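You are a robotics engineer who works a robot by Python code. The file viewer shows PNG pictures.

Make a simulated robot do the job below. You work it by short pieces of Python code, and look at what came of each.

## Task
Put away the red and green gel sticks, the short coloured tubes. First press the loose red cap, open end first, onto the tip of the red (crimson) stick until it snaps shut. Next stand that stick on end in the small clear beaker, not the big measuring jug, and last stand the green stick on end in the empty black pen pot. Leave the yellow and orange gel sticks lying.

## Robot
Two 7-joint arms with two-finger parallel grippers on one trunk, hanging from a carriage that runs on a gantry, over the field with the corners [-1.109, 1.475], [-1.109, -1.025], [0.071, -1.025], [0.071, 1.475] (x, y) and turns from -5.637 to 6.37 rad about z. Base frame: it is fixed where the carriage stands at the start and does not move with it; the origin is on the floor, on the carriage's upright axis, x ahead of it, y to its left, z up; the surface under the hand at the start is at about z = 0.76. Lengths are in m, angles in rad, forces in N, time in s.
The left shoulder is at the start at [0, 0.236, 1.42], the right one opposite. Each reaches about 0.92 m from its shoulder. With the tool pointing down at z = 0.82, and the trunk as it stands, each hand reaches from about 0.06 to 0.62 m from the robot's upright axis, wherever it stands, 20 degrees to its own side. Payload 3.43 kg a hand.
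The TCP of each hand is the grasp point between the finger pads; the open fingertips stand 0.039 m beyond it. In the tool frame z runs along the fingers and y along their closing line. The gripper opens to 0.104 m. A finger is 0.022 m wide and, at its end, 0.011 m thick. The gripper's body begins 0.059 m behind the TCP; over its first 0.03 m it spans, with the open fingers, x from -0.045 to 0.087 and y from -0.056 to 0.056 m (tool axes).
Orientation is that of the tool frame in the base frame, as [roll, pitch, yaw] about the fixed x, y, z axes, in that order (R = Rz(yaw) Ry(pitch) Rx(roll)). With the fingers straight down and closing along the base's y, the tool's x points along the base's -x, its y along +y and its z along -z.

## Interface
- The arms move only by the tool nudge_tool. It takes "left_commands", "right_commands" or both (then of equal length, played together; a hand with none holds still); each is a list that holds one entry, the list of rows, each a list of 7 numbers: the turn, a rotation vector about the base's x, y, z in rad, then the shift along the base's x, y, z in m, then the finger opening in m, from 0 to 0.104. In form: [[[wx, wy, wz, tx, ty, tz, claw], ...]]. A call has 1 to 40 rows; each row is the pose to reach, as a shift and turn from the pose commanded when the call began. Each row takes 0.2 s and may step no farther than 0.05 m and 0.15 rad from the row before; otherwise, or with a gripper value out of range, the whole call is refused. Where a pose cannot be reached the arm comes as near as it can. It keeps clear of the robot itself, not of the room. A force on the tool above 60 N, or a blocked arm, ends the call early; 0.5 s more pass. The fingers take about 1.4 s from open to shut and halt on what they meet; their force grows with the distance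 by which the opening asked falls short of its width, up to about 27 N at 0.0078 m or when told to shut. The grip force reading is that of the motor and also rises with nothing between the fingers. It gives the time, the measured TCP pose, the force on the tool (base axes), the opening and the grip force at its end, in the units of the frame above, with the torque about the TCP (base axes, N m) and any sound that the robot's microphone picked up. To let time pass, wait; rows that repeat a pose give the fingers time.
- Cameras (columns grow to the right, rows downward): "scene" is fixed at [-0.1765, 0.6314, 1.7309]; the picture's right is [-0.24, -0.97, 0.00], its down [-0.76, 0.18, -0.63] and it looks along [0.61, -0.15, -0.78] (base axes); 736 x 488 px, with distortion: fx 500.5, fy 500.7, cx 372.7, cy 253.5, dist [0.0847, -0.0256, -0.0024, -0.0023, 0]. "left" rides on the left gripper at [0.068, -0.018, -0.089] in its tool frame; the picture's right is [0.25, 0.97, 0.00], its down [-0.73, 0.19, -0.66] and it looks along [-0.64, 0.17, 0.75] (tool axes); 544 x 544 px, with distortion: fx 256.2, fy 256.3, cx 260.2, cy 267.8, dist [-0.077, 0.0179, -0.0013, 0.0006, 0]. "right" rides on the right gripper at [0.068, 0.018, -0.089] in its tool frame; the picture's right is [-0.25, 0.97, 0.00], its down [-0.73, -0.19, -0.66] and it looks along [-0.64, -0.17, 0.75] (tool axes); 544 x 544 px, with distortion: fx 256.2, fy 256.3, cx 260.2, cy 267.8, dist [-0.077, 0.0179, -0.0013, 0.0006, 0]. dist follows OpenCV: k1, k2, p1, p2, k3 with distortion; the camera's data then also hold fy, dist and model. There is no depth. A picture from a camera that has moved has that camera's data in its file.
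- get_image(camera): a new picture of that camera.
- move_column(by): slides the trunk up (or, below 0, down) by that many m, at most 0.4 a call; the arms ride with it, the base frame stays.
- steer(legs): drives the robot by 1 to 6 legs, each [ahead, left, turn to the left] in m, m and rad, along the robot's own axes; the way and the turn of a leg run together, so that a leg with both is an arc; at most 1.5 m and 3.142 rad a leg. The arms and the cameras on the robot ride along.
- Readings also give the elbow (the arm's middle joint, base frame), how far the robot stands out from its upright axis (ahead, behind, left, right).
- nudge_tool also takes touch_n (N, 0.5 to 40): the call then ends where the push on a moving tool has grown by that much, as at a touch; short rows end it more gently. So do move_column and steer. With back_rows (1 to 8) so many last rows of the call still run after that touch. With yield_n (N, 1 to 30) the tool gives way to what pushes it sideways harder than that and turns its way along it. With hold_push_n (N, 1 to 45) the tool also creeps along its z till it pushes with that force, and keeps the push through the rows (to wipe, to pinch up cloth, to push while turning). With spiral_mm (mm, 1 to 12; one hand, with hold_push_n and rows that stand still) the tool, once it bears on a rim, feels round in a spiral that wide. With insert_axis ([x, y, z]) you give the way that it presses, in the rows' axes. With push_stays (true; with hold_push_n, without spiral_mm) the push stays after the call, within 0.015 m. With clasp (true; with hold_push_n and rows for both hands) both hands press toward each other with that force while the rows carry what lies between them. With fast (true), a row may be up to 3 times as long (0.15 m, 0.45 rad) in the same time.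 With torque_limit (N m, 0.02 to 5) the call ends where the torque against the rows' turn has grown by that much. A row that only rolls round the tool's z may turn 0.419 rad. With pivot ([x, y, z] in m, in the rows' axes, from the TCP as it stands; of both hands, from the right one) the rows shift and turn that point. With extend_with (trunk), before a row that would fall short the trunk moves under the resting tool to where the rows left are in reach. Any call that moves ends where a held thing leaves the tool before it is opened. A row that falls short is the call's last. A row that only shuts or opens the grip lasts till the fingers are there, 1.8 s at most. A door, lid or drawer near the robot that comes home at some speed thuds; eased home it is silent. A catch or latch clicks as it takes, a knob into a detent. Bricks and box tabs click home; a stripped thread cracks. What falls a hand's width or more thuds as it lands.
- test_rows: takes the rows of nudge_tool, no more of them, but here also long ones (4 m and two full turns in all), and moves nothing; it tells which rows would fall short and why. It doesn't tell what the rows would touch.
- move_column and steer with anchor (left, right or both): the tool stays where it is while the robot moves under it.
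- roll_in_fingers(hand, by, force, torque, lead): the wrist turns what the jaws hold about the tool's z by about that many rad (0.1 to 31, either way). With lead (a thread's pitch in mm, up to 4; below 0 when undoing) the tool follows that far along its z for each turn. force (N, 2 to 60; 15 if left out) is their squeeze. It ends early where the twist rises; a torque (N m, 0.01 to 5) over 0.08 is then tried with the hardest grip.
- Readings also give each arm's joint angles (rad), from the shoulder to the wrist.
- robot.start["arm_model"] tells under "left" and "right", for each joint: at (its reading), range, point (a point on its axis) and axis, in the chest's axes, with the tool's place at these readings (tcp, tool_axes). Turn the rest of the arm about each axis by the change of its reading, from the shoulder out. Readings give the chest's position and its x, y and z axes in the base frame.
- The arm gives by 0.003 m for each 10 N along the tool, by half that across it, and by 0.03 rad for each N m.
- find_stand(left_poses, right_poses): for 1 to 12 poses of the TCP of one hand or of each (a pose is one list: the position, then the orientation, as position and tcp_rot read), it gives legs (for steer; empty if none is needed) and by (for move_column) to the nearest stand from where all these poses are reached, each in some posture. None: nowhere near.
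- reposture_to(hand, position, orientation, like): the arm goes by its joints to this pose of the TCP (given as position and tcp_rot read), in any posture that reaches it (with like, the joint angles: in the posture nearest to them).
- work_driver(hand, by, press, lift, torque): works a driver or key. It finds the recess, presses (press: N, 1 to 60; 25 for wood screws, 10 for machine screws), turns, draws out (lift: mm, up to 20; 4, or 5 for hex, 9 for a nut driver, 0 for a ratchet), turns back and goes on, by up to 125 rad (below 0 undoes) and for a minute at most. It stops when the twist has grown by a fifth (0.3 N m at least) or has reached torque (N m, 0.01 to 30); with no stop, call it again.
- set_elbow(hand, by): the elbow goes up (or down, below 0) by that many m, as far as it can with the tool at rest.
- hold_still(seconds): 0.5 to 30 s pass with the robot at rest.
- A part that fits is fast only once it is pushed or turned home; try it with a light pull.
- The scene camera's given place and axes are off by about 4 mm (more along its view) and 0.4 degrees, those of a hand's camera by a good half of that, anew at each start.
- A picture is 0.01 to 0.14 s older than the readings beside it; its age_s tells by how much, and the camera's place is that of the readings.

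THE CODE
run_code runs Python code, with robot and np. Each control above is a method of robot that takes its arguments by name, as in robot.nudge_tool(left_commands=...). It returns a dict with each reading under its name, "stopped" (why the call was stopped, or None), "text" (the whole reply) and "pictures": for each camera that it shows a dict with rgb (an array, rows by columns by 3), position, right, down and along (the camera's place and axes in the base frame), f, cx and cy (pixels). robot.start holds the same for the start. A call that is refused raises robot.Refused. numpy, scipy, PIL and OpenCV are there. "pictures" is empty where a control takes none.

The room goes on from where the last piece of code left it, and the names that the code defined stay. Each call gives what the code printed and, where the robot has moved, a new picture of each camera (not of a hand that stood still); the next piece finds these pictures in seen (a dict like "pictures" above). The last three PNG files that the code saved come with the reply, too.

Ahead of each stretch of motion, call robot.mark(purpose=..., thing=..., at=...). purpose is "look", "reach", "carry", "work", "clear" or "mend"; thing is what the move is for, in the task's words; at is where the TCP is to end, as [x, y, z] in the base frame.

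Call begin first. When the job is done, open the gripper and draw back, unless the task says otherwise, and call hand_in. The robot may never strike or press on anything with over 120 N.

Request:
begin()

```text
The code runs in /workdir/runs/start0.
t: 0.0
left_position: [0.3275, 0.3911, 1.1524]
left_tcp_rot: [3.139, 0.001, -3.141]
left_contact_force: [0.6, -0.8, 0.1]
left_wrist_torque: [0.01, -0.02, -0.01]
left_opening: 0.104
left_finger_force: 0.1
left_joint angles: [0.442, -0.873, 1.614, 1.318, 1.847, 2.861, 1.405]
left_elbow: [0.011, 0.2421, 1.2232]
right_position: [0.4758, 0.0084, 1.1201]
right_tcp_rot: [3.141, 0.0, -3.141]
right_contact_force: [0.0, 0.4, -1.1]
right_wrist_torque: [0.0, 0.03, 0.0]
right_opening: 0.1042
right_finger_force: 0.0
right_joint angles: [-0.475, 0.222, 0.672, 1.166, 1.847, 2.861, 2.321]
right_elbow: [0.1667, -0.1488, 1.1916]
trunk travel left (down, up): [-0.514, 0.126]
robot x, y, heading: [0.0022, 0.0031, 0.003]
stands out: [0.54, 0.201, 0.457, 0.331]
chest position: [-0.0007, 0.0001, 1.4203]
chest axes: [[1.0, 0.0, 0.0], [0.0, 1.0, 0.0], [0.0, 0.0, 1.0]]
at 0 s; pictures: scene, right, left
```

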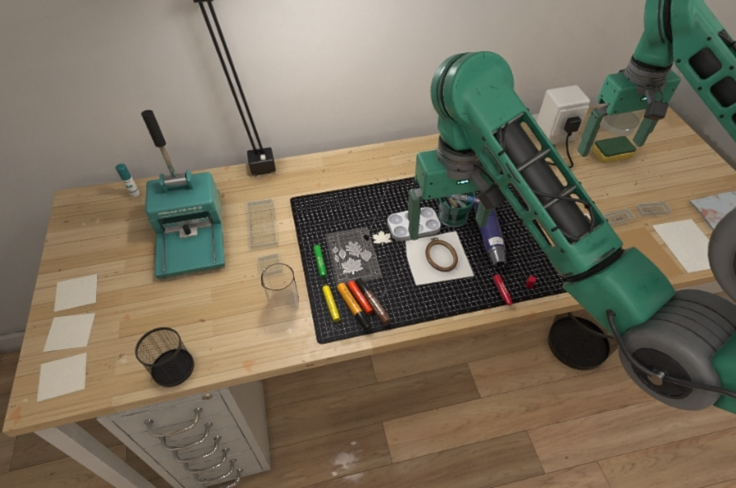

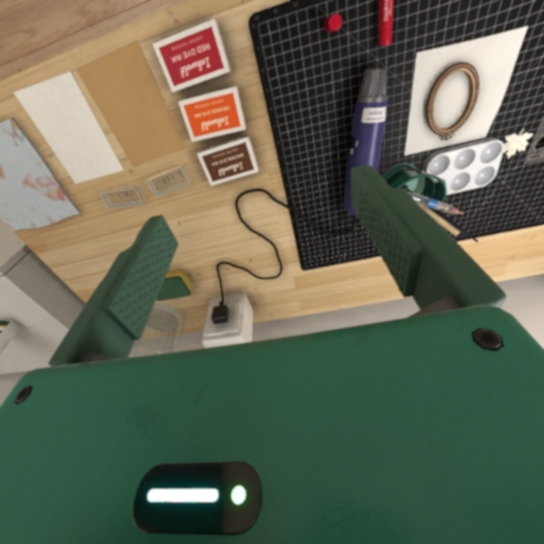

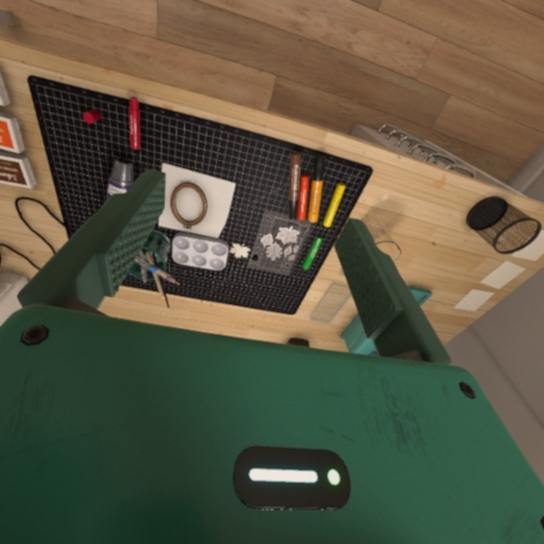

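```python
import cv2, json
from PIL import Image
S=robot.start
print(S.keys())
for k,v in S['pictures'].items():
    print(k,{a:(b if a!='rgb' else b.shape) for a,b in v.items()})
print(json.dumps(S['arm_model'],default=lambda o:o.tolist()))
P0=S['pictures']
def crop(p,box,scale,name):
    im=Image.fromarray(p['rgb']).crop(box)
    im=im.resize((int(im.width*scale),int(im.height*scale)),Image.BICUBIC)
    im.save(name)
crop(P0['scene'],(240,180,420,350),6,'a.png')
crop(P0['scene'],(420,180,600,330),6,'b.png')
crop(P0['right'],(290,0,450,130),7,'c.png')
```

```text
dict_keys(['stopped', 'text', 't', 'left_position', 'left_tcp_rot', 'left_contact_force', 'left_wrist_torque', 'left_opening', 'left_finger_force', 'left_joint angles', 'left_elbow', 'right_position', 'right_tcp_rot', 'right_contact_force', 'right_wrist_torque', 'right_opening', 'right_finger_force', 'right_joint angles', 'right_elbow', 'trunk travel left (down, up)', 'robot x, y, heading', 'stands out', 'chest position', 'chest axes', 'pictures', 'arm_model'])
scene {'position': array([-0.1765,  0.6314,  1.7309]), 'right': array([-0.2366, -0.9716,  0.    ]), 'down': array([-0.7574,  0.1844, -0.6263]), 'along': array([ 0.6086, -0.1482, -0.7796]), 'f': 500.5, 'cx': 372.7, 'cy': 253.5, 'fy': 500.7, 'dist': array([ 0.0847, -0.0256, -0.0024, -0.0023,  0.    ]), 'model': 'radial', 'age_s': 0.124, 'rgb': (488, 736, 3)}
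right {'position': array([0.4101, 0.0275, 1.2089]), 'right': array([ 0.253 ,  0.9675, -0.0014]), 'down': array([ 0.7289, -0.1896,  0.6578]), 'along': array([ 0.6362, -0.1675, -0.7531]), 'f': 256.2, 'cx': 260.2, 'cy': 267.8, 'fy': 256.3, 'dist': array([-0.077 ,  0.0179, -0.0013,  0.0006,  0.    ]), 'model': 'radial', 'age_s': 0.113, 'rgb': (544, 544, 3)}
left {'position': array([0.2605, 0.3725, 1.2426]), 'right': array([-2.541e-01,  9.672e-01, -4.000e-04]), 'down': array([0.7294, 0.1919, 0.6565]), 'along': array([ 0.6351,  0.1665, -0.7542]), 'f': 256.2, 'cx': 260.2, 'cy': 267.8, 'fy': 256.3, 'dist': array([-0.077 ,  0.0179, -0.0013,  0.0006,  0.    ]), 'model': 'radial', 'age_s': 0.091, 'rgb': (544, 544, 3)}
{"left": {"at": [0.44209, -0.87266, 1.61513, 1.31772, 1.84691, 2.8599, 1.40482], "range": [[-1.8675, 1.8675], [-1.15192, 2.16421], [-0.45379, 1.65806], [0.03491, 2.56563], [-2.86234, 2.86234], [-2.86234, 2.86234], [-3.00197, 3.00197]], "point": [[0.0, 0.2359, 0.1028], [0.0, 0.2359, 0.0], [-0.112, 0.1829, -0.1039], [0.0119, 0.2415, -0.1977], [0.1239, 0.2946, -0.1741], [0.3282, 0.3913, -0.0537], [0.3282, 0.3913, -0.1237]], "axis": [[0.0, 0.0, 1.0], [0.4278, -0.9039, 0.0], [0.4278, -0.9039, 0.0], [0.4278, -0.9039, 0.0], [-0.7977, -0.3776, -0.4702], [-0.854, -0.143, 0.5001], [0.0, -0.0001, 1.0]], "slides": [false, false, false, false, false, false, false], "tcp": [0.3282, 0.3913, -0.2682], "tool_axes": [[-1.0, 0.0001, 0.0], [0.0001, 1.0, 0.0001], [0.0, 0.0001, -1.0]]}, "right": {"at": [-0.47386, 0.22201, 0.67265, 1.16571, 1.84691, 2.86007, 2.32076], "range": [[-1.8675, 1.8675], [-1.15192, 2.16421], [-0.45379, 1.65806], [0.03491, 2.56563], [-2.86234, 2.86234], [-2.86234, 2.86234], [-3.00197, 3.00197]], "point": [[0.0, -0.2359, 0.1028], [0.0, -0.2359, 0.0], [0.0317, -0.2197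, -0.1577], [0.1648, -0.1514, -0.2296], [0.2751, -0.0948, -0.2061], [0.4762, 0.0083, -0.0857], [0.4762, 0.0083, -0.1557]], "axis": [[0.0, 0.0, -1.0], [0.4564, -0.8898, 0.0], [0.4564, -0.8898, 0.0], [0.4564, -0.8898, 0.0], [0.7853, 0.4028, 0.4701], [0.6336, 0.5903, -0.5002], [0.0, 0.0, -1.0]], "slides": [false, false, false, false, false, false, false], "tcp": [0.4762, 0.0083, -0.3002], "tool_axes": [[-1.0, 0.0, 0.0], [0.0, 1.0, 0.0], [0.0, 0.0, -1.0]]}}
at 0 s; pictures: a.png, b.png, c.png
```

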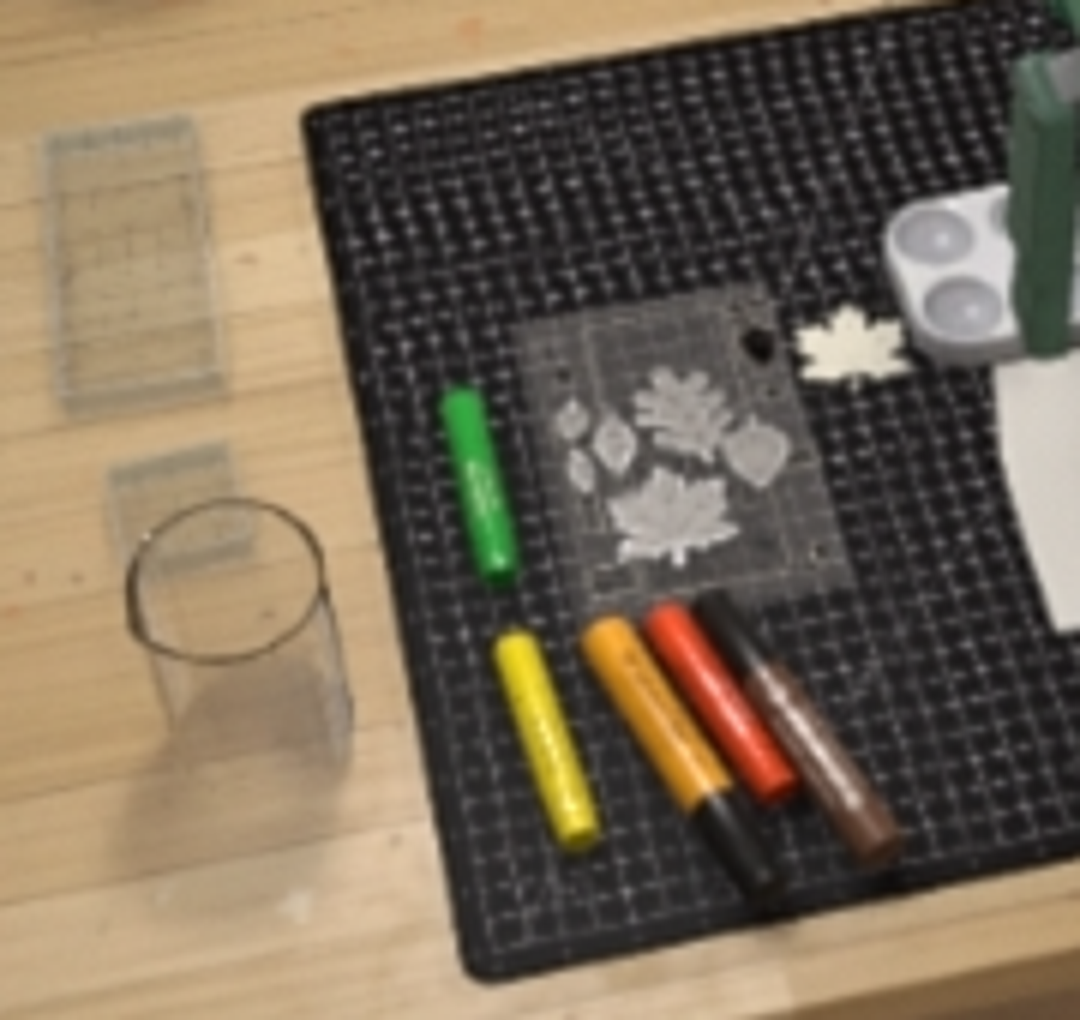

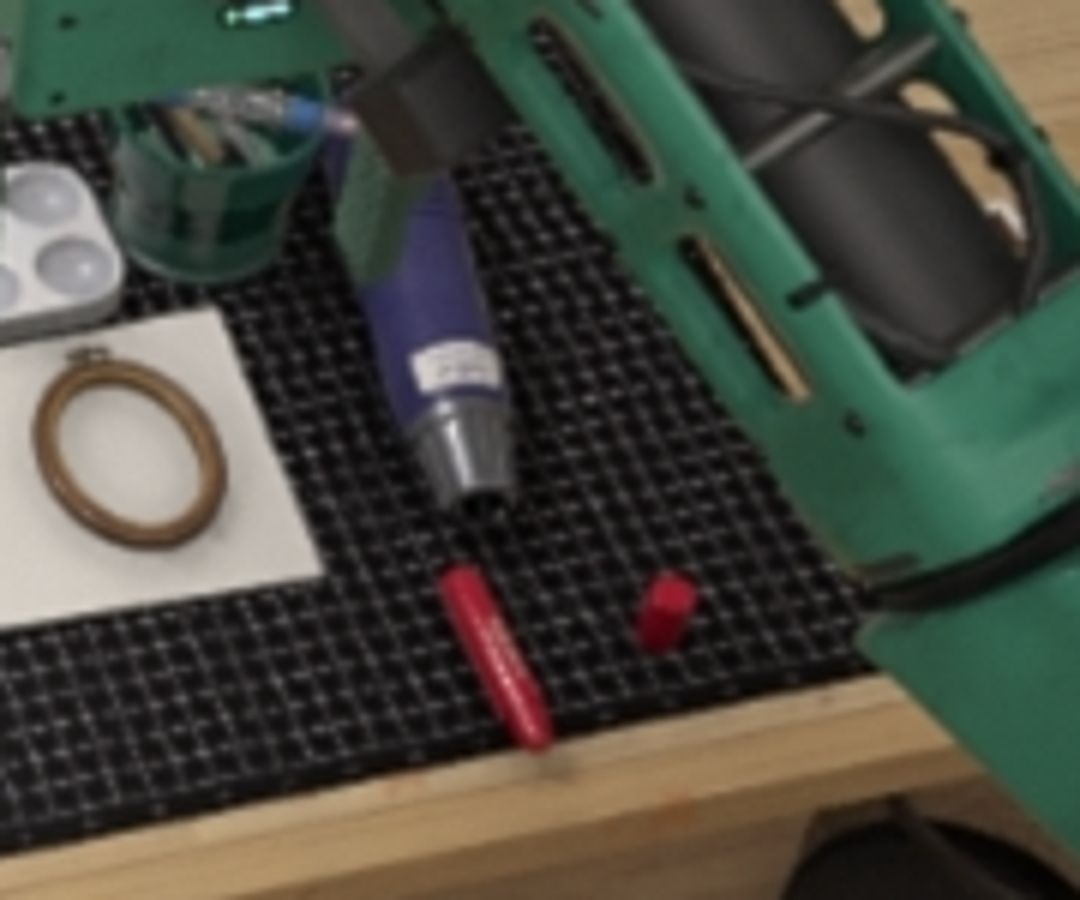

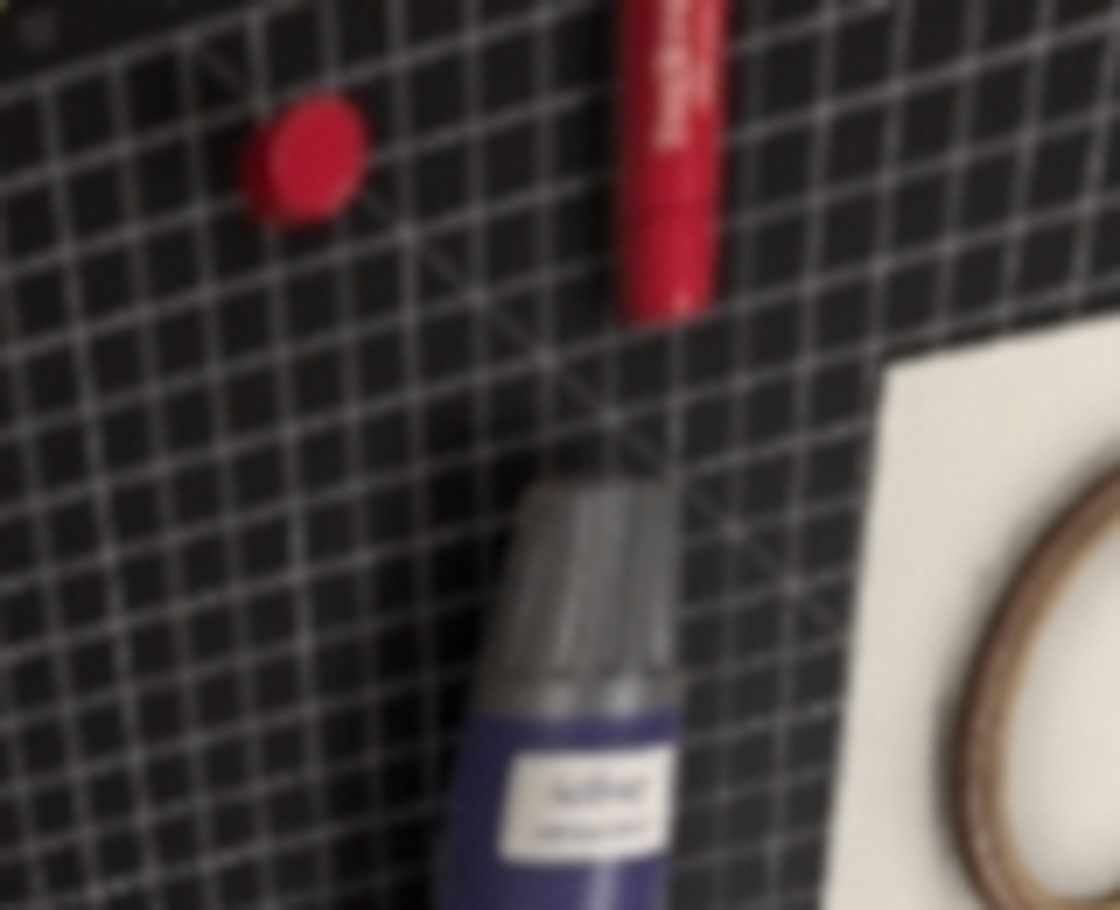

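```python
def grab(cam,n=6):
    ps=[robot.get_image(camera=cam) for _ in range(n)]
    ps=[q['pictures'][cam] for q in ps]
    p=dict(ps[-1]); p['rgb']=np.clip(np.mean([q['rgb'].astype(float) for q in ps],0)+.5,0,255).astype(np.uint8)
    return p
A={c:grab(c,4) for c in ['scene','left','right']}
crop(A['left'],(70,85,170,175),10,'a.png')
crop(A['left'],(270,135,420,285),7,'b.png')
crop(A['scene'],(480,260,550,315),14,'c.png')
print(A['left']['position'],A['right']['position'])
```

```text
[0.2605 0.3725 1.2426] [0.4101 0.0275 1.2089]
at 0 s; pictures: a.png, b.png, c.png
```

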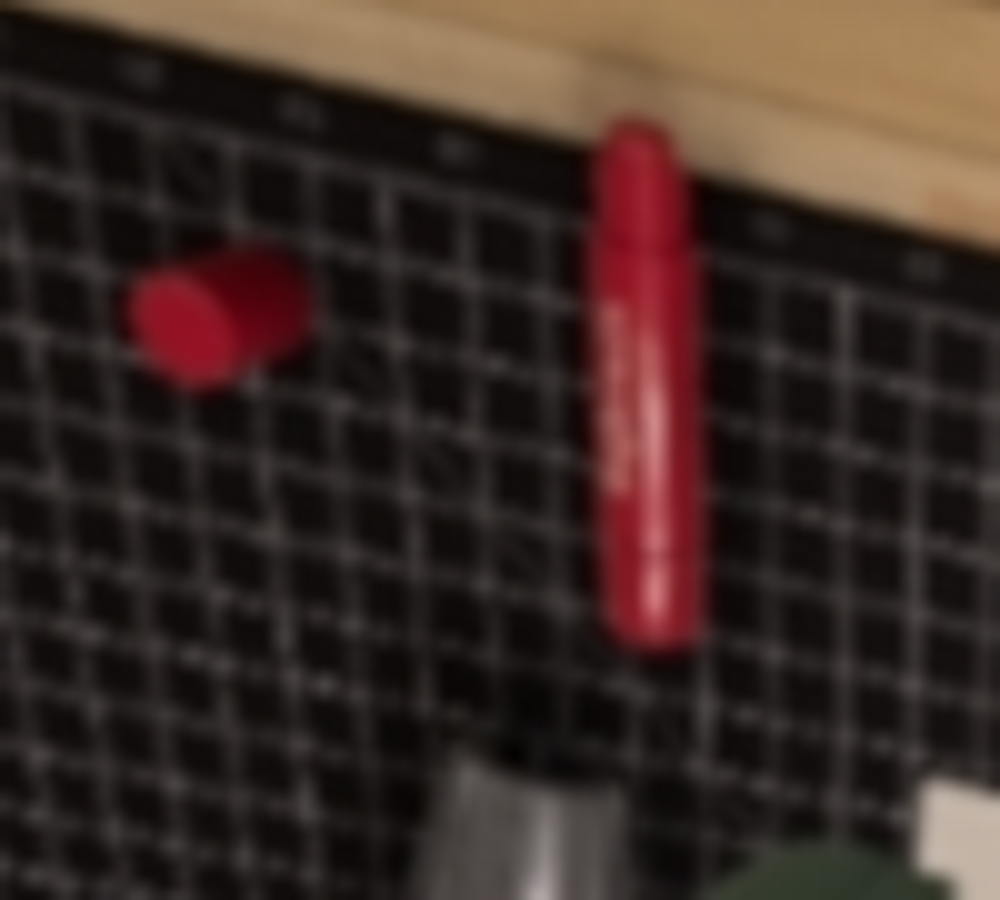

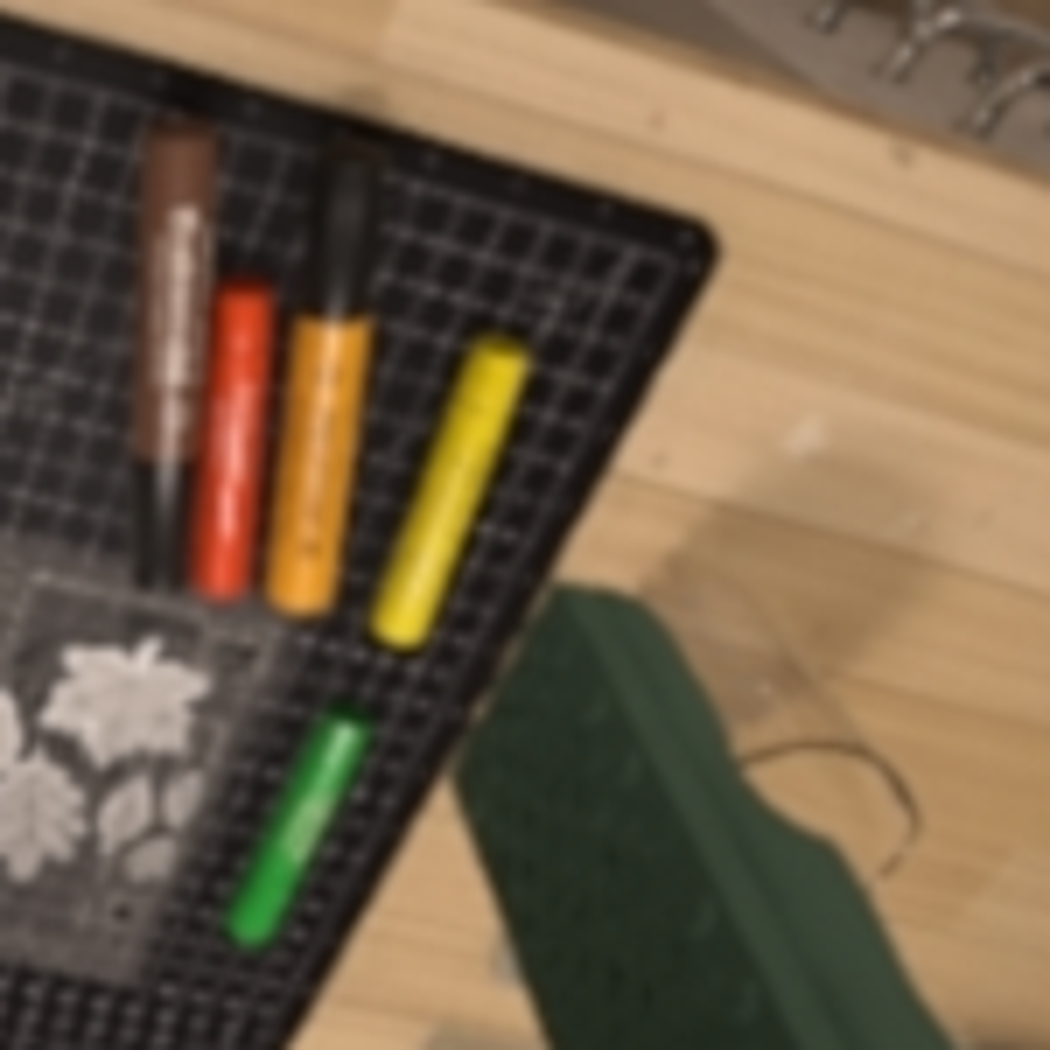

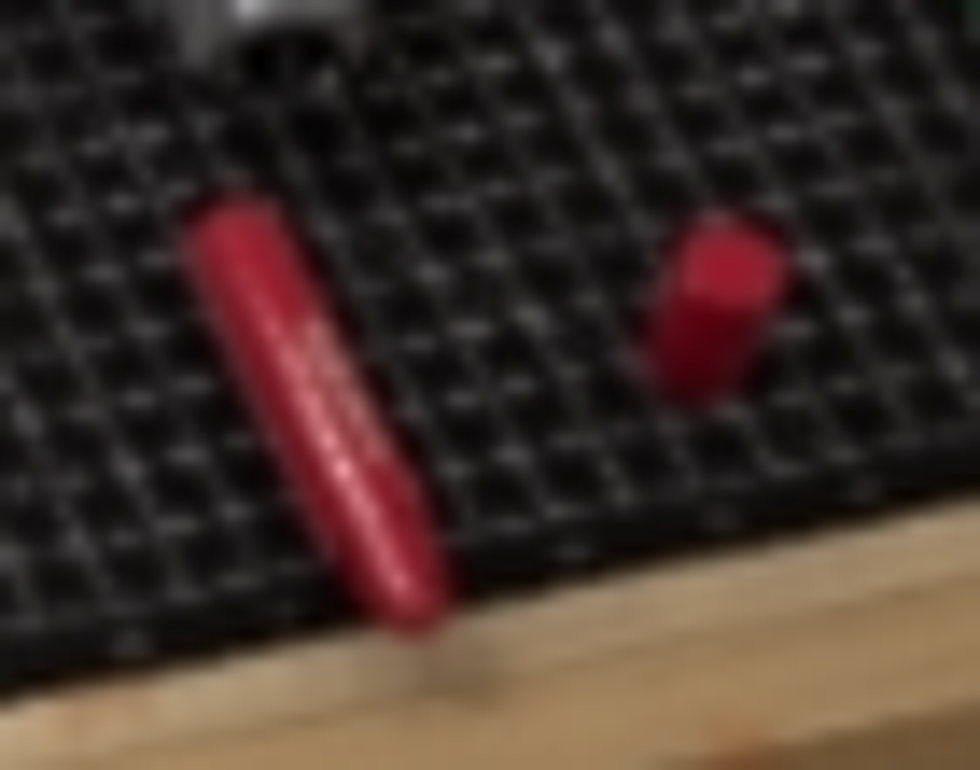

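```python
from scipy.spatial.transform import Rotation as Rot
from scipy.optimize import least_squares
np.set_printoptions(precision=4,suppress=True,linewidth=160)
def Kof(p): return np.array([[p['f'],0,p['cx']],[0,p['fy'],p['cy']],[0,0,1.]])
def Rof(p):
    R=np.array([p['right'],p['down'],p['along']]).T
    u,s,vt=np.linalg.svd(R); return u@vt
def ray(p,uv):
    n=cv2.undistortPointsIter(np.array([[uv]],float),Kof(p),np.array(p['dist'],float),None,None,(3,100,1e-9))[0,0]
    d=Rof(p)@np.array([n[0],n[1],1.]); return np.array(p['position'],float),d/np.linalg.norm(d)
def proj(p,X):
    X=np.atleast_2d(np.array(X,float)); Xc=(X-np.array(p['position']))@Rof(p)
    return cv2.projectPoints(Xc,np.zeros(3),np.zeros(3),Kof(p),np.array(p['dist'],float))[0][:,0]
def onz(p,uv,z):
    o,d=ray(p,uv); return o+d*(z-o[2])/d[2]
def tri(obs):
    M=np.zeros((3,3));b=np.zeros(3)
    rs=[ray(p,uv) for p,uv in obs]
    for o,d in rs:
        Q=np.eye(3)-np.outer(d,d);M+=Q;b+=Q@o
    X=np.linalg.solve(M,b)
    return X,[round(float(np.linalg.norm(np.cross(X-o,d))),4) for o,d in rs]
def cp(box,s,xy): return (box[0]+xy[0]/s-.5,box[1]+xy[1]/s-.5)
L,R_,Sc=A['left'],A['right'],A['scene']
bl=(70,85);bs=(480,260);br=(290,0)
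capT=[(L,cp(bl,10,(180,328))),(R_,cp(br,7,(320,155))),(Sc,cp(bs,14,(733,262)))]
print('cap top',tri(capT),tri(capT[:2]))
back=[(L,cp(bl,10,(652,648))),(R_,cp(br,7,(668,318))),(Sc,cp(bs,14,(225,215)))]
print('back',tri(back),tri(back[:2]))
tip=[(L,cp(bl,10,(637,120))),(Sc,cp(bs,14,(420,615)))]
print('tip',tri(tip))
for z in [.765,.77,.775]:
    print(z,[onz(p,uv,z) for p,uv in back],[onz(p,uv,z) for p,uv in tip])
# mat corner
mc=[(L,cp((270,135),7,(722,228))),(Sc,cp((240,180),6,(468,985)))]
print('mat corner',tri(mc))
g1=[(L,cp((270,135),7,(347,722))),(Sc,cp((240,180),6,(498,575)))]
g2=[(L,cp((270,135),7,(245,935))),(Sc,cp((240,180),6,(460,395)))]
print('green',tri(g1),tri(g2))
crop(A['scene'],(120,310,220,400),10,'a.png')
crop(A['left'],(450,180,544,270),10,'b.png')
crop(A['scene'],(245,250,315,325),13,'c.png')
```

```text
cap top (array([0.4   , 0.1208, 0.7941]), [0.0037, 0.0023, 0.0058]) (array([0.4017, 0.1233, 0.7922]), [0.0003, 0.0003])
back (array([0.4394, 0.1881, 0.7771]), [0.0042, 0.0007, 0.0048]) (array([0.4412, 0.1902, 0.775 ]), [0.0015, 0.0015])
tip (array([0.3604, 0.184 , 0.7672]), [0.0037, 0.0037])
0.765 [array([0.4465, 0.1868, 0.765 ]), array([0.4405, 0.1933, 0.765 ]), array([0.4445, 0.1784, 0.765 ])] [array([0.3614, 0.187 , 0.765 ]), array([0.3615, 0.179 , 0.765 ])]
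0.77 [array([0.4446, 0.1887, 0.77  ]), array([0.4402, 0.1914, 0.77  ]), array([0.4413, 0.1808, 0.77  ])] [array([0.3604, 0.1889, 0.77  ]), array([0.3587, 0.1814, 0.77  ])]
0.775 [array([0.4426, 0.1907, 0.775 ]), array([0.4399, 0.1895, 0.775 ]), array([0.4381, 0.1831, 0.775 ])] [array([0.3593, 0.1909, 0.775 ]), array([0.3559, 0.1837, 0.775 ])]
mat corner (array([0.3688, 0.6225, 0.7561]), [0.0005, 0.0005])
green (array([0.538 , 0.5806, 0.7702]), [0.0008, 0.0008]) (array([0.6274, 0.5797, 0.7756]), [0.0001, 0.0001])
at 0 s; pictures: a.png, b.png, c.png
```

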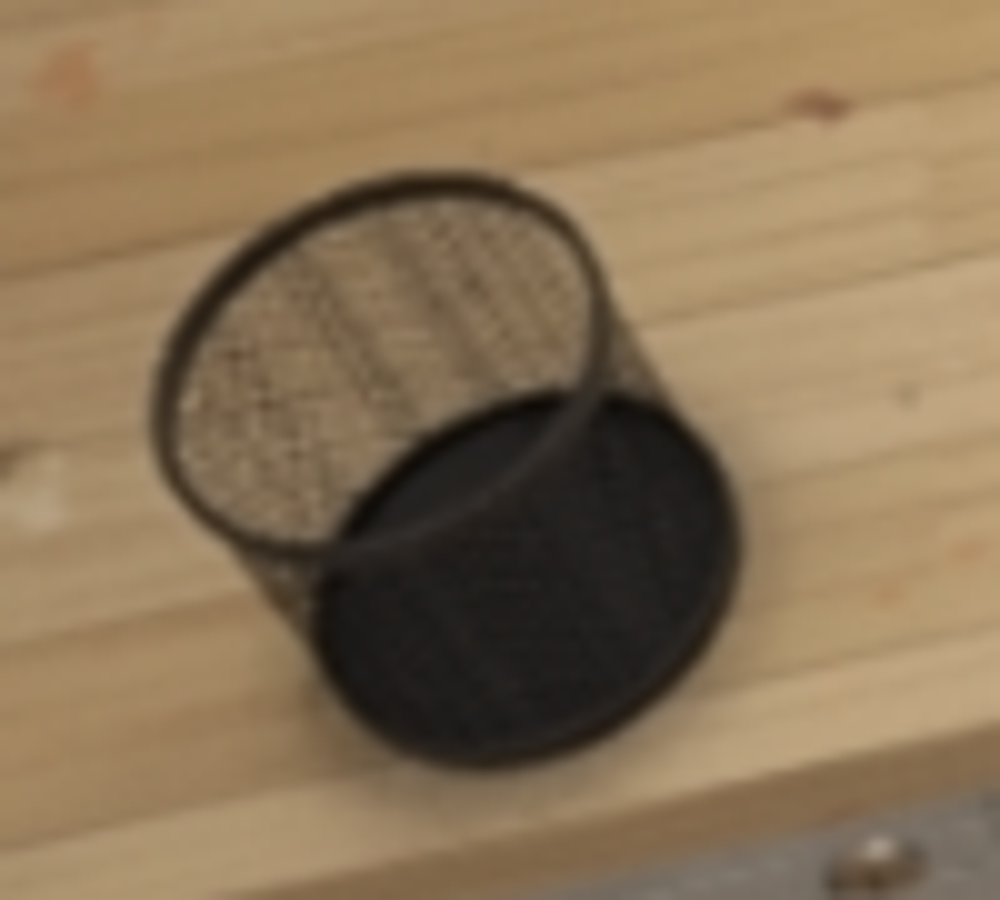

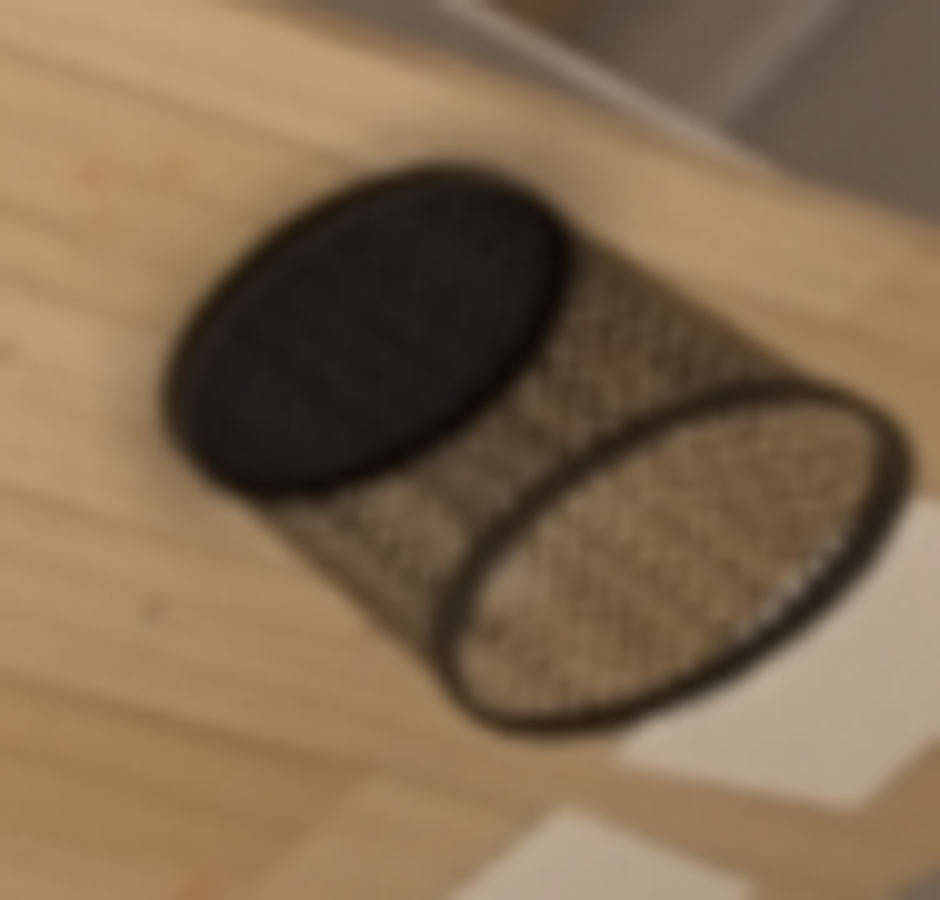

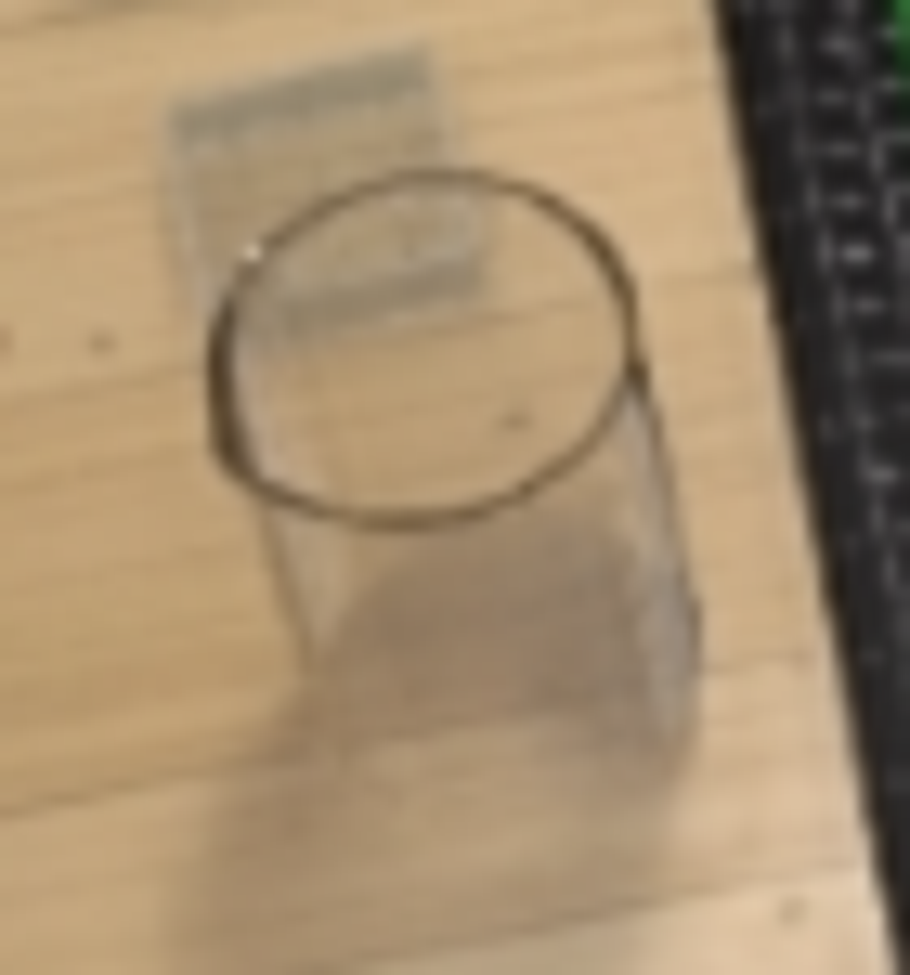

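```python
def fitcirc(obs,x0,fixz=None):
    def f(x):
        z=x[2] if fixz is None else fixz
        return [np.linalg.norm(onz(p,uv,z)[:2]-x[:2])-x[3] for p,uv in obs]
    r=least_squares(f,x0); return r.x,np.abs(r.fun).max()
potS=[(Sc,cp((120,310),10,q)) for q in [(430,183),(550,215),(600,320),(560,425),(450,510),(310,555),(200,510),(163,420),(200,310),(300,222)]]
potL=[(L,cp((450,180),10,q)) for q in [(790,392),(880,425),(897,480),(840,570),(740,655),(620,715),(520,725),(450,670),(465,570),(560,485),(670,420)]]
print('pot rim',fitcirc(potS+potL,[.4,.9,.86,.04]))
pbS=[(Sc,cp((120,310),10,q)) for q in [(742,540),(700,660),(600,740),(480,772),(370,730),(315,640)]]
pbL=[(L,cp((450,180),10,q)) for q in [(450,160),(540,195),(330,195),(230,280),(165,390),(200,465)]]
print('pot base',fitcirc(pbS+pbL,[.4,.9,.76,.04]),fitcirc(pbS,[.4,.9,.76,.04],.76),fitcirc(pbL,[.4,.9,.76,.04],.76))
bS=[(Sc,cp((245,250),13,q)) for q in [(440,175),(560,205),(625,300),(625,390),(530,490),(410,523),(280,500),(225,420),(235,290),(320,207)]]
bL=[(L,cp((270,135),7,q)) for q in [(750,765),(810,743),(870,760),(905,795),(917,830),(890,870)]]
print('beaker rim',fitcirc(bS+bL,[.45,.68,.86,.035]))
print('beaker base',onz(Sc,cp((245,250),13,(697,680)),.76),onz(Sc,cp((245,250),13,(325,720)),.76))
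# sizes
def wid(p,a,b,z): return np.linalg.norm(onz(p,a,z)-onz(p,b,z))
print('cap dia',wid(R_,cp(br,7,(272,170)),cp(br,7,(368,140)),.792))
print('stick dia',wid(R_,cp(br,7,(620,100)),cp(br,7,(726,80)),.771))
# top-down ortho maps
def ortho(p,x0,x1,y0,y1,z,res):
    xs=np.arange(x1,x0,-res);ys=np.arange(y1,y0,-res)
    X,Y=np.meshgrid(xs,ys,indexing='ij')
    uv=proj(p,np.c_[X.ravel(),Y.ravel(),np.full(X.size,z)]).reshape(X.shape+(2,)).astype(np.float32)
    return cv2.remap(p['rgb'],uv[...,0],uv[...,1],cv2.INTER_CUBIC)
for n,p in zip('abc',[Sc,L,R_]):
    Image.fromarray(ortho(p,.3,.85,0.0,1.0,.763,.0008)).save(n+'.png')
```

```text
pot rim (array([0.3879, 0.923 , 0.8474, 0.0394]), np.float64(0.001726670159947763))
pot base (array([0.3859, 0.9219, 0.7568, 0.041 ]), np.float64(0.0015575303342429958)) (array([ 0.3844,  0.9207, -0.4849,  0.0417]), np.float64(0.001171794946022646)) (array([0.3853, 0.9176, 0.7564, 0.0399]), np.float64(0.001237081758731426))
beaker rim (array([0.4963, 0.6805, 0.8539, 0.035 ]), np.float64(0.0019369808255033025))
beaker base [0.4833 0.6474 0.76  ] [0.4906 0.7119 0.76  ]
cap dia 0.016602529998552495
stick dia 0.018683848778921316
at 0 s; pictures: a.png, b.png, c.png
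```

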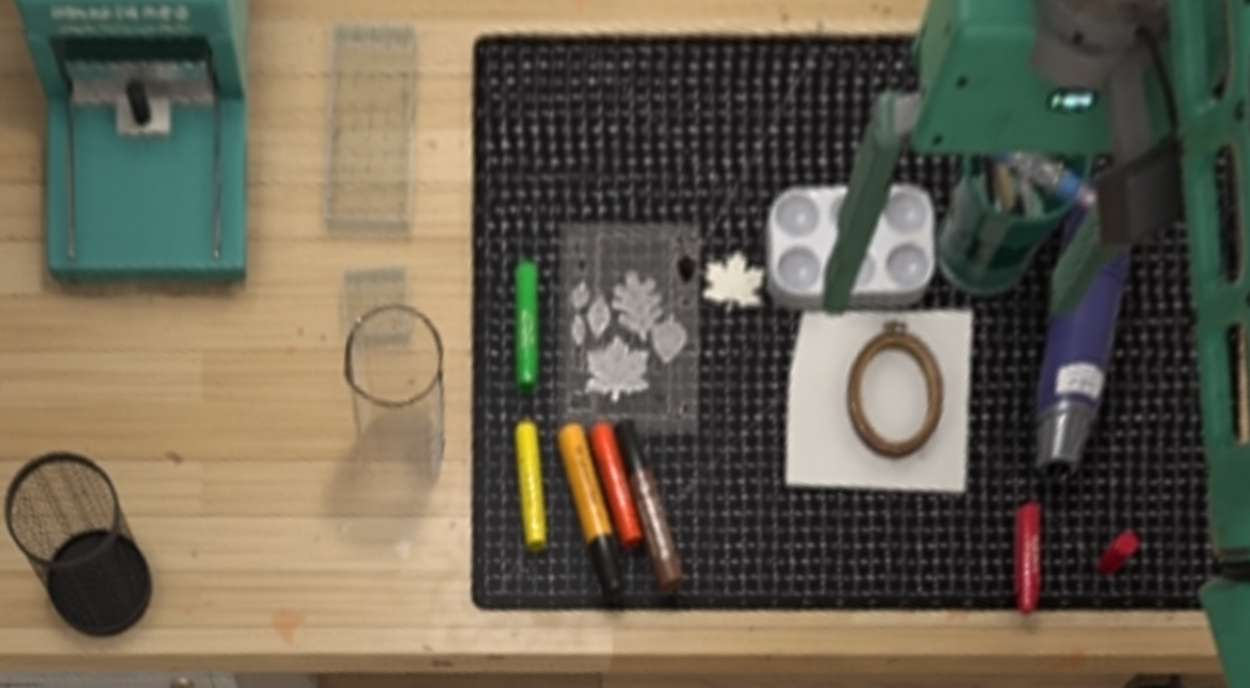

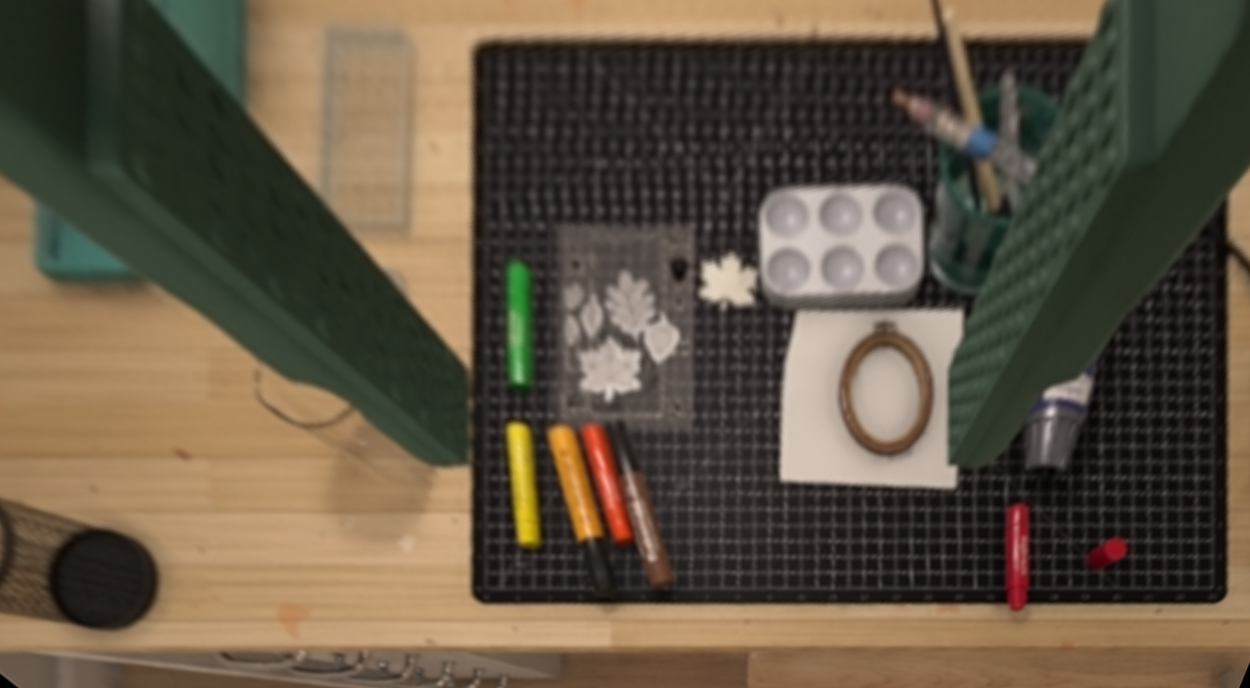

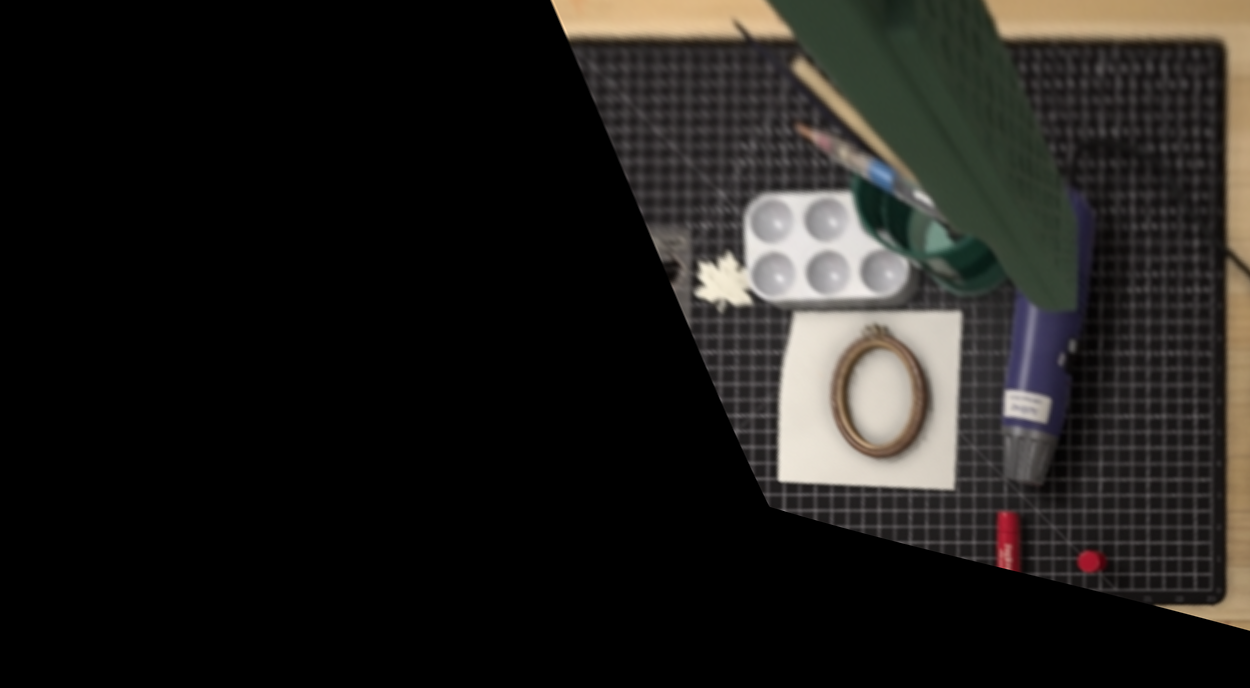

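```python
AM=S['arm_model']
def fk(h,q,pts=False):
    m=AM[h];R=np.eye(3);t=np.zeros(3);J=[]
    for i in range(7):
        a=np.array(m['axis'][i],float);a/=np.linalg.norm(a);p=np.array(m['point'][i],float)
        J.append(R@p+t)
        Ri=Rot.from_rotvec(a*(q[i]-m['at'][i])).as_matrix()
        t=R@(p-Ri@p)+t;R=R@Ri
    T=R@np.array(m['tcp'])+t;Rt=R@np.array(m['tool_axes']).T
    return (T,Rt,np.array(J)) if pts else (T,Rt)
def ik(h,P,Rm,q0,chest):
    rg=np.array(AM[h]['range']);q0=np.clip(q0,rg[:,0]+1e-4,rg[:,1]-1e-4)
    def f(q):
        T,Rt=fk(h,q);return np.r_[(T+chest-P),.3*Rot.from_matrix(Rt@Rm.T).as_rotvec(),1e-3*(q-q0)]
    r=least_squares(f,q0,bounds=(rg[:,0],rg[:,1]));return r.x,np.linalg.norm(r.fun[:6])
RD=np.diag([-1.,1,-1])
def rz(a): return Rot.from_rotvec([0,0,a]).as_matrix()
def ry(a): return Rot.from_rotvec([0,a,0]).as_matrix()
def rx(a): return Rot.from_rotvec([a,0,0]).as_matrix()
def Rup(phi):
    z=np.array([np.cos(phi),-np.sin(phi),0]);x=np.array([0,0,1.]);return np.c_[x,np.cross(z,x),z]
def pose(r,h): return np.array(r[h+'_position'],float),Rot.from_euler('xyz',r[h+'_tcp_rot']).as_matrix()
CMD={h:[pose(S,h)[0],RD.copy(),0.104] for h in ['left','right']}
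from scipy.interpolate import PchipInterpolator
def path(h,wps,n,ts=None,ease=True):
    # wps: list of (P,R,open); smooth curve from the commanded pose
    P0_,R0,g0=CMD[h]
    V=[np.r_[0,0,0,0,0,0,g0]]+[np.r_[Rot.from_matrix(R@R0.T).as_rotvec(),np.array(P)-P0_,g] for P,R,g in wps]
    V=np.array(V)
    if ts is None:
        d=np.maximum(np.linalg.norm(np.diff(V[:,3:6],axis=0),axis=1)/.05,np.linalg.norm(np.diff(V[:,:3],axis=0),axis=1)/.15)+1e-6
        ts=np.r_[0,np.cumsum(d)]/d.sum()
    else: ts=np.r_[0,ts]
    u=np.arange(1,n+1)/n
    if ease: u=.4*u+.6*(u*u*(3-2*u))
    rows=PchipInterpolator(ts,V)(u); rows[:,6]=np.clip(rows[:,6],0,.104)
    return rows
def steps(rows):
    r=np.vstack([np.zeros(7),rows]);Rr=Rot.from_rotvec(r[:,:3])
    return np.linalg.norm(np.diff(r[:,3:6],axis=0),axis=1).max(),(Rr[1:]*Rr[:-1].inv()).magnitude().max()
LAST=S
def go(left=None,right=None,**kw):
    global LAST
    a={}
    if left is not None:a['left_commands']=[np.array(left).tolist()]
    if right is not None:a['right_commands']=[np.array(right).tolist()]
    r=robot.nudge_tool(**a,**kw);LAST=r
    for h,rows in (('left',left),('right',right)):
        if rows is None: continue
        e=np.array(rows[-1]);CMD[h]=[CMD[h][0]+e[3:6],Rot.from_rotvec(e[:3]).as_matrix()@CMD[h][1],e[6]]
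        P,Rm=pose(r,h)
        print(h,'meas-cmd',P-CMD[h][0],Rot.from_matrix(Rm@CMD[h][1].T).as_rotvec())
        if r['stopped']: CMD[h][0]=P
    print(r['text']);return r
ch=np.array(S['chest position'])
qL=np.array(S['left_joint angles']);qR=np.array(S['right_joint angles'])
q1,e=ik('left',np.array([.412,.189,.8035]),RD,qL,ch);print('pick',q1,e)
for phi in [60,75,90,100]:
    Rm=Rup(np.radians(phi));Pe=np.array([.39,.24,.92])-.032*Rm[:,2];q=q1
    rv=Rot.from_matrix(Rm@RD.T).as_rotvec();es=[]
    for u in np.linspace(.1,1,10):
        q,e=ik('left',np.array([.412,.189,.85])*(1-u)+Pe*u,Rot.from_rotvec(rv*u).as_matrix()@RD,q,ch);es.append(e)
    print(phi,np.degrees(np.linalg.norm(rv)),q,max(es))
for P in [(.40,.123,.81),(.39,.24,1.03)]:
    print(ik('right',np.array(P),RD,qR,ch))
def trow(h,P,Rm,g=.04): return np.r_[Rot.from_matrix(Rm@CMD[h][1].T).as_rotvec(),np.array(P)-CMD[h][0],g].tolist()
Rm=Rup(np.radians(85))
t=robot.test_rows(left_commands=[[trow('left',(.412,.189,.87),RD),trow('left',(.412,.189,.8035),RD),trow('left',(.412,.189,.85),RD),trow('left',np.array([.39,.24,.92])-.032*Rm[:,2],Rm)]])
print(t['text'])
t=robot.test_rows(right_commands=[[trow('right',(.40,.123,.87),RD),trow('right',(.40,.123,.81),RD),trow('right',(.40,.14,1.0),RD),trow('right',(.39,.22,1.03),RD)]])
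print(t['text'])
crop(Sc,(560,30,700,180),7,'a.png');crop(Sc,(390,120,520,250),8,'b.png');crop(L,(0,150,544,400),2.5,'c.png')
```

```text
pick [-0.1134 -0.3076  0.7671  0.888   2.6622  1.6094  2.7756] 1.4956889616840931e-05
60 138.59037789072914 [ 0.8698  0.988  -0.4538  0.0349  2.8623  2.8623  2.2998] 0.1588317306846134
75 129.0065716046778 [ 0.7248  0.9837 -0.4538  0.1657  2.8623  2.8623  2.4146] 0.10434597680668091
90 119.99999999999999 [ 0.601   0.7529 -0.0056  0.0349  2.8623  2.8623  2.4876] 0.047359408330130366
100 114.40449733788563 [ 0.525   0.8808 -0.2268  0.1545  2.8623  2.8623  2.5078] 0.010727572299498101
(array([-0.6328,  0.524 , -0.2277,  1.1496,  2.6546,  1.8322,  3.002 ]), np.float64(0.0807866305404395))
(array([-0.8673,  0.7975, -0.2275,  1.2896,  2.1984,  2.4486,  3.002 ]), np.float64(0.036140492209959595))
left hand would fall short: row 4 (row 4: joint 5 at its end (1 is at the shoulder); short by 0.034 m and 0.681 rad; another posture of the arm reaches the last pose; with extend_with the robot looks for a place from which the rows are in reach)
right hand would fall short: row 1, 2, 3, 4 (row 1: joint 7 at its end (1 is at the shoulder); short by 0.096 m and 0.0 rad; another posture of the arm reaches the last pose; with extend_with the robot looks for a place from which the rows are in reach)
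at 0 s; pictures: scene, a.png, b.png, c.png
```

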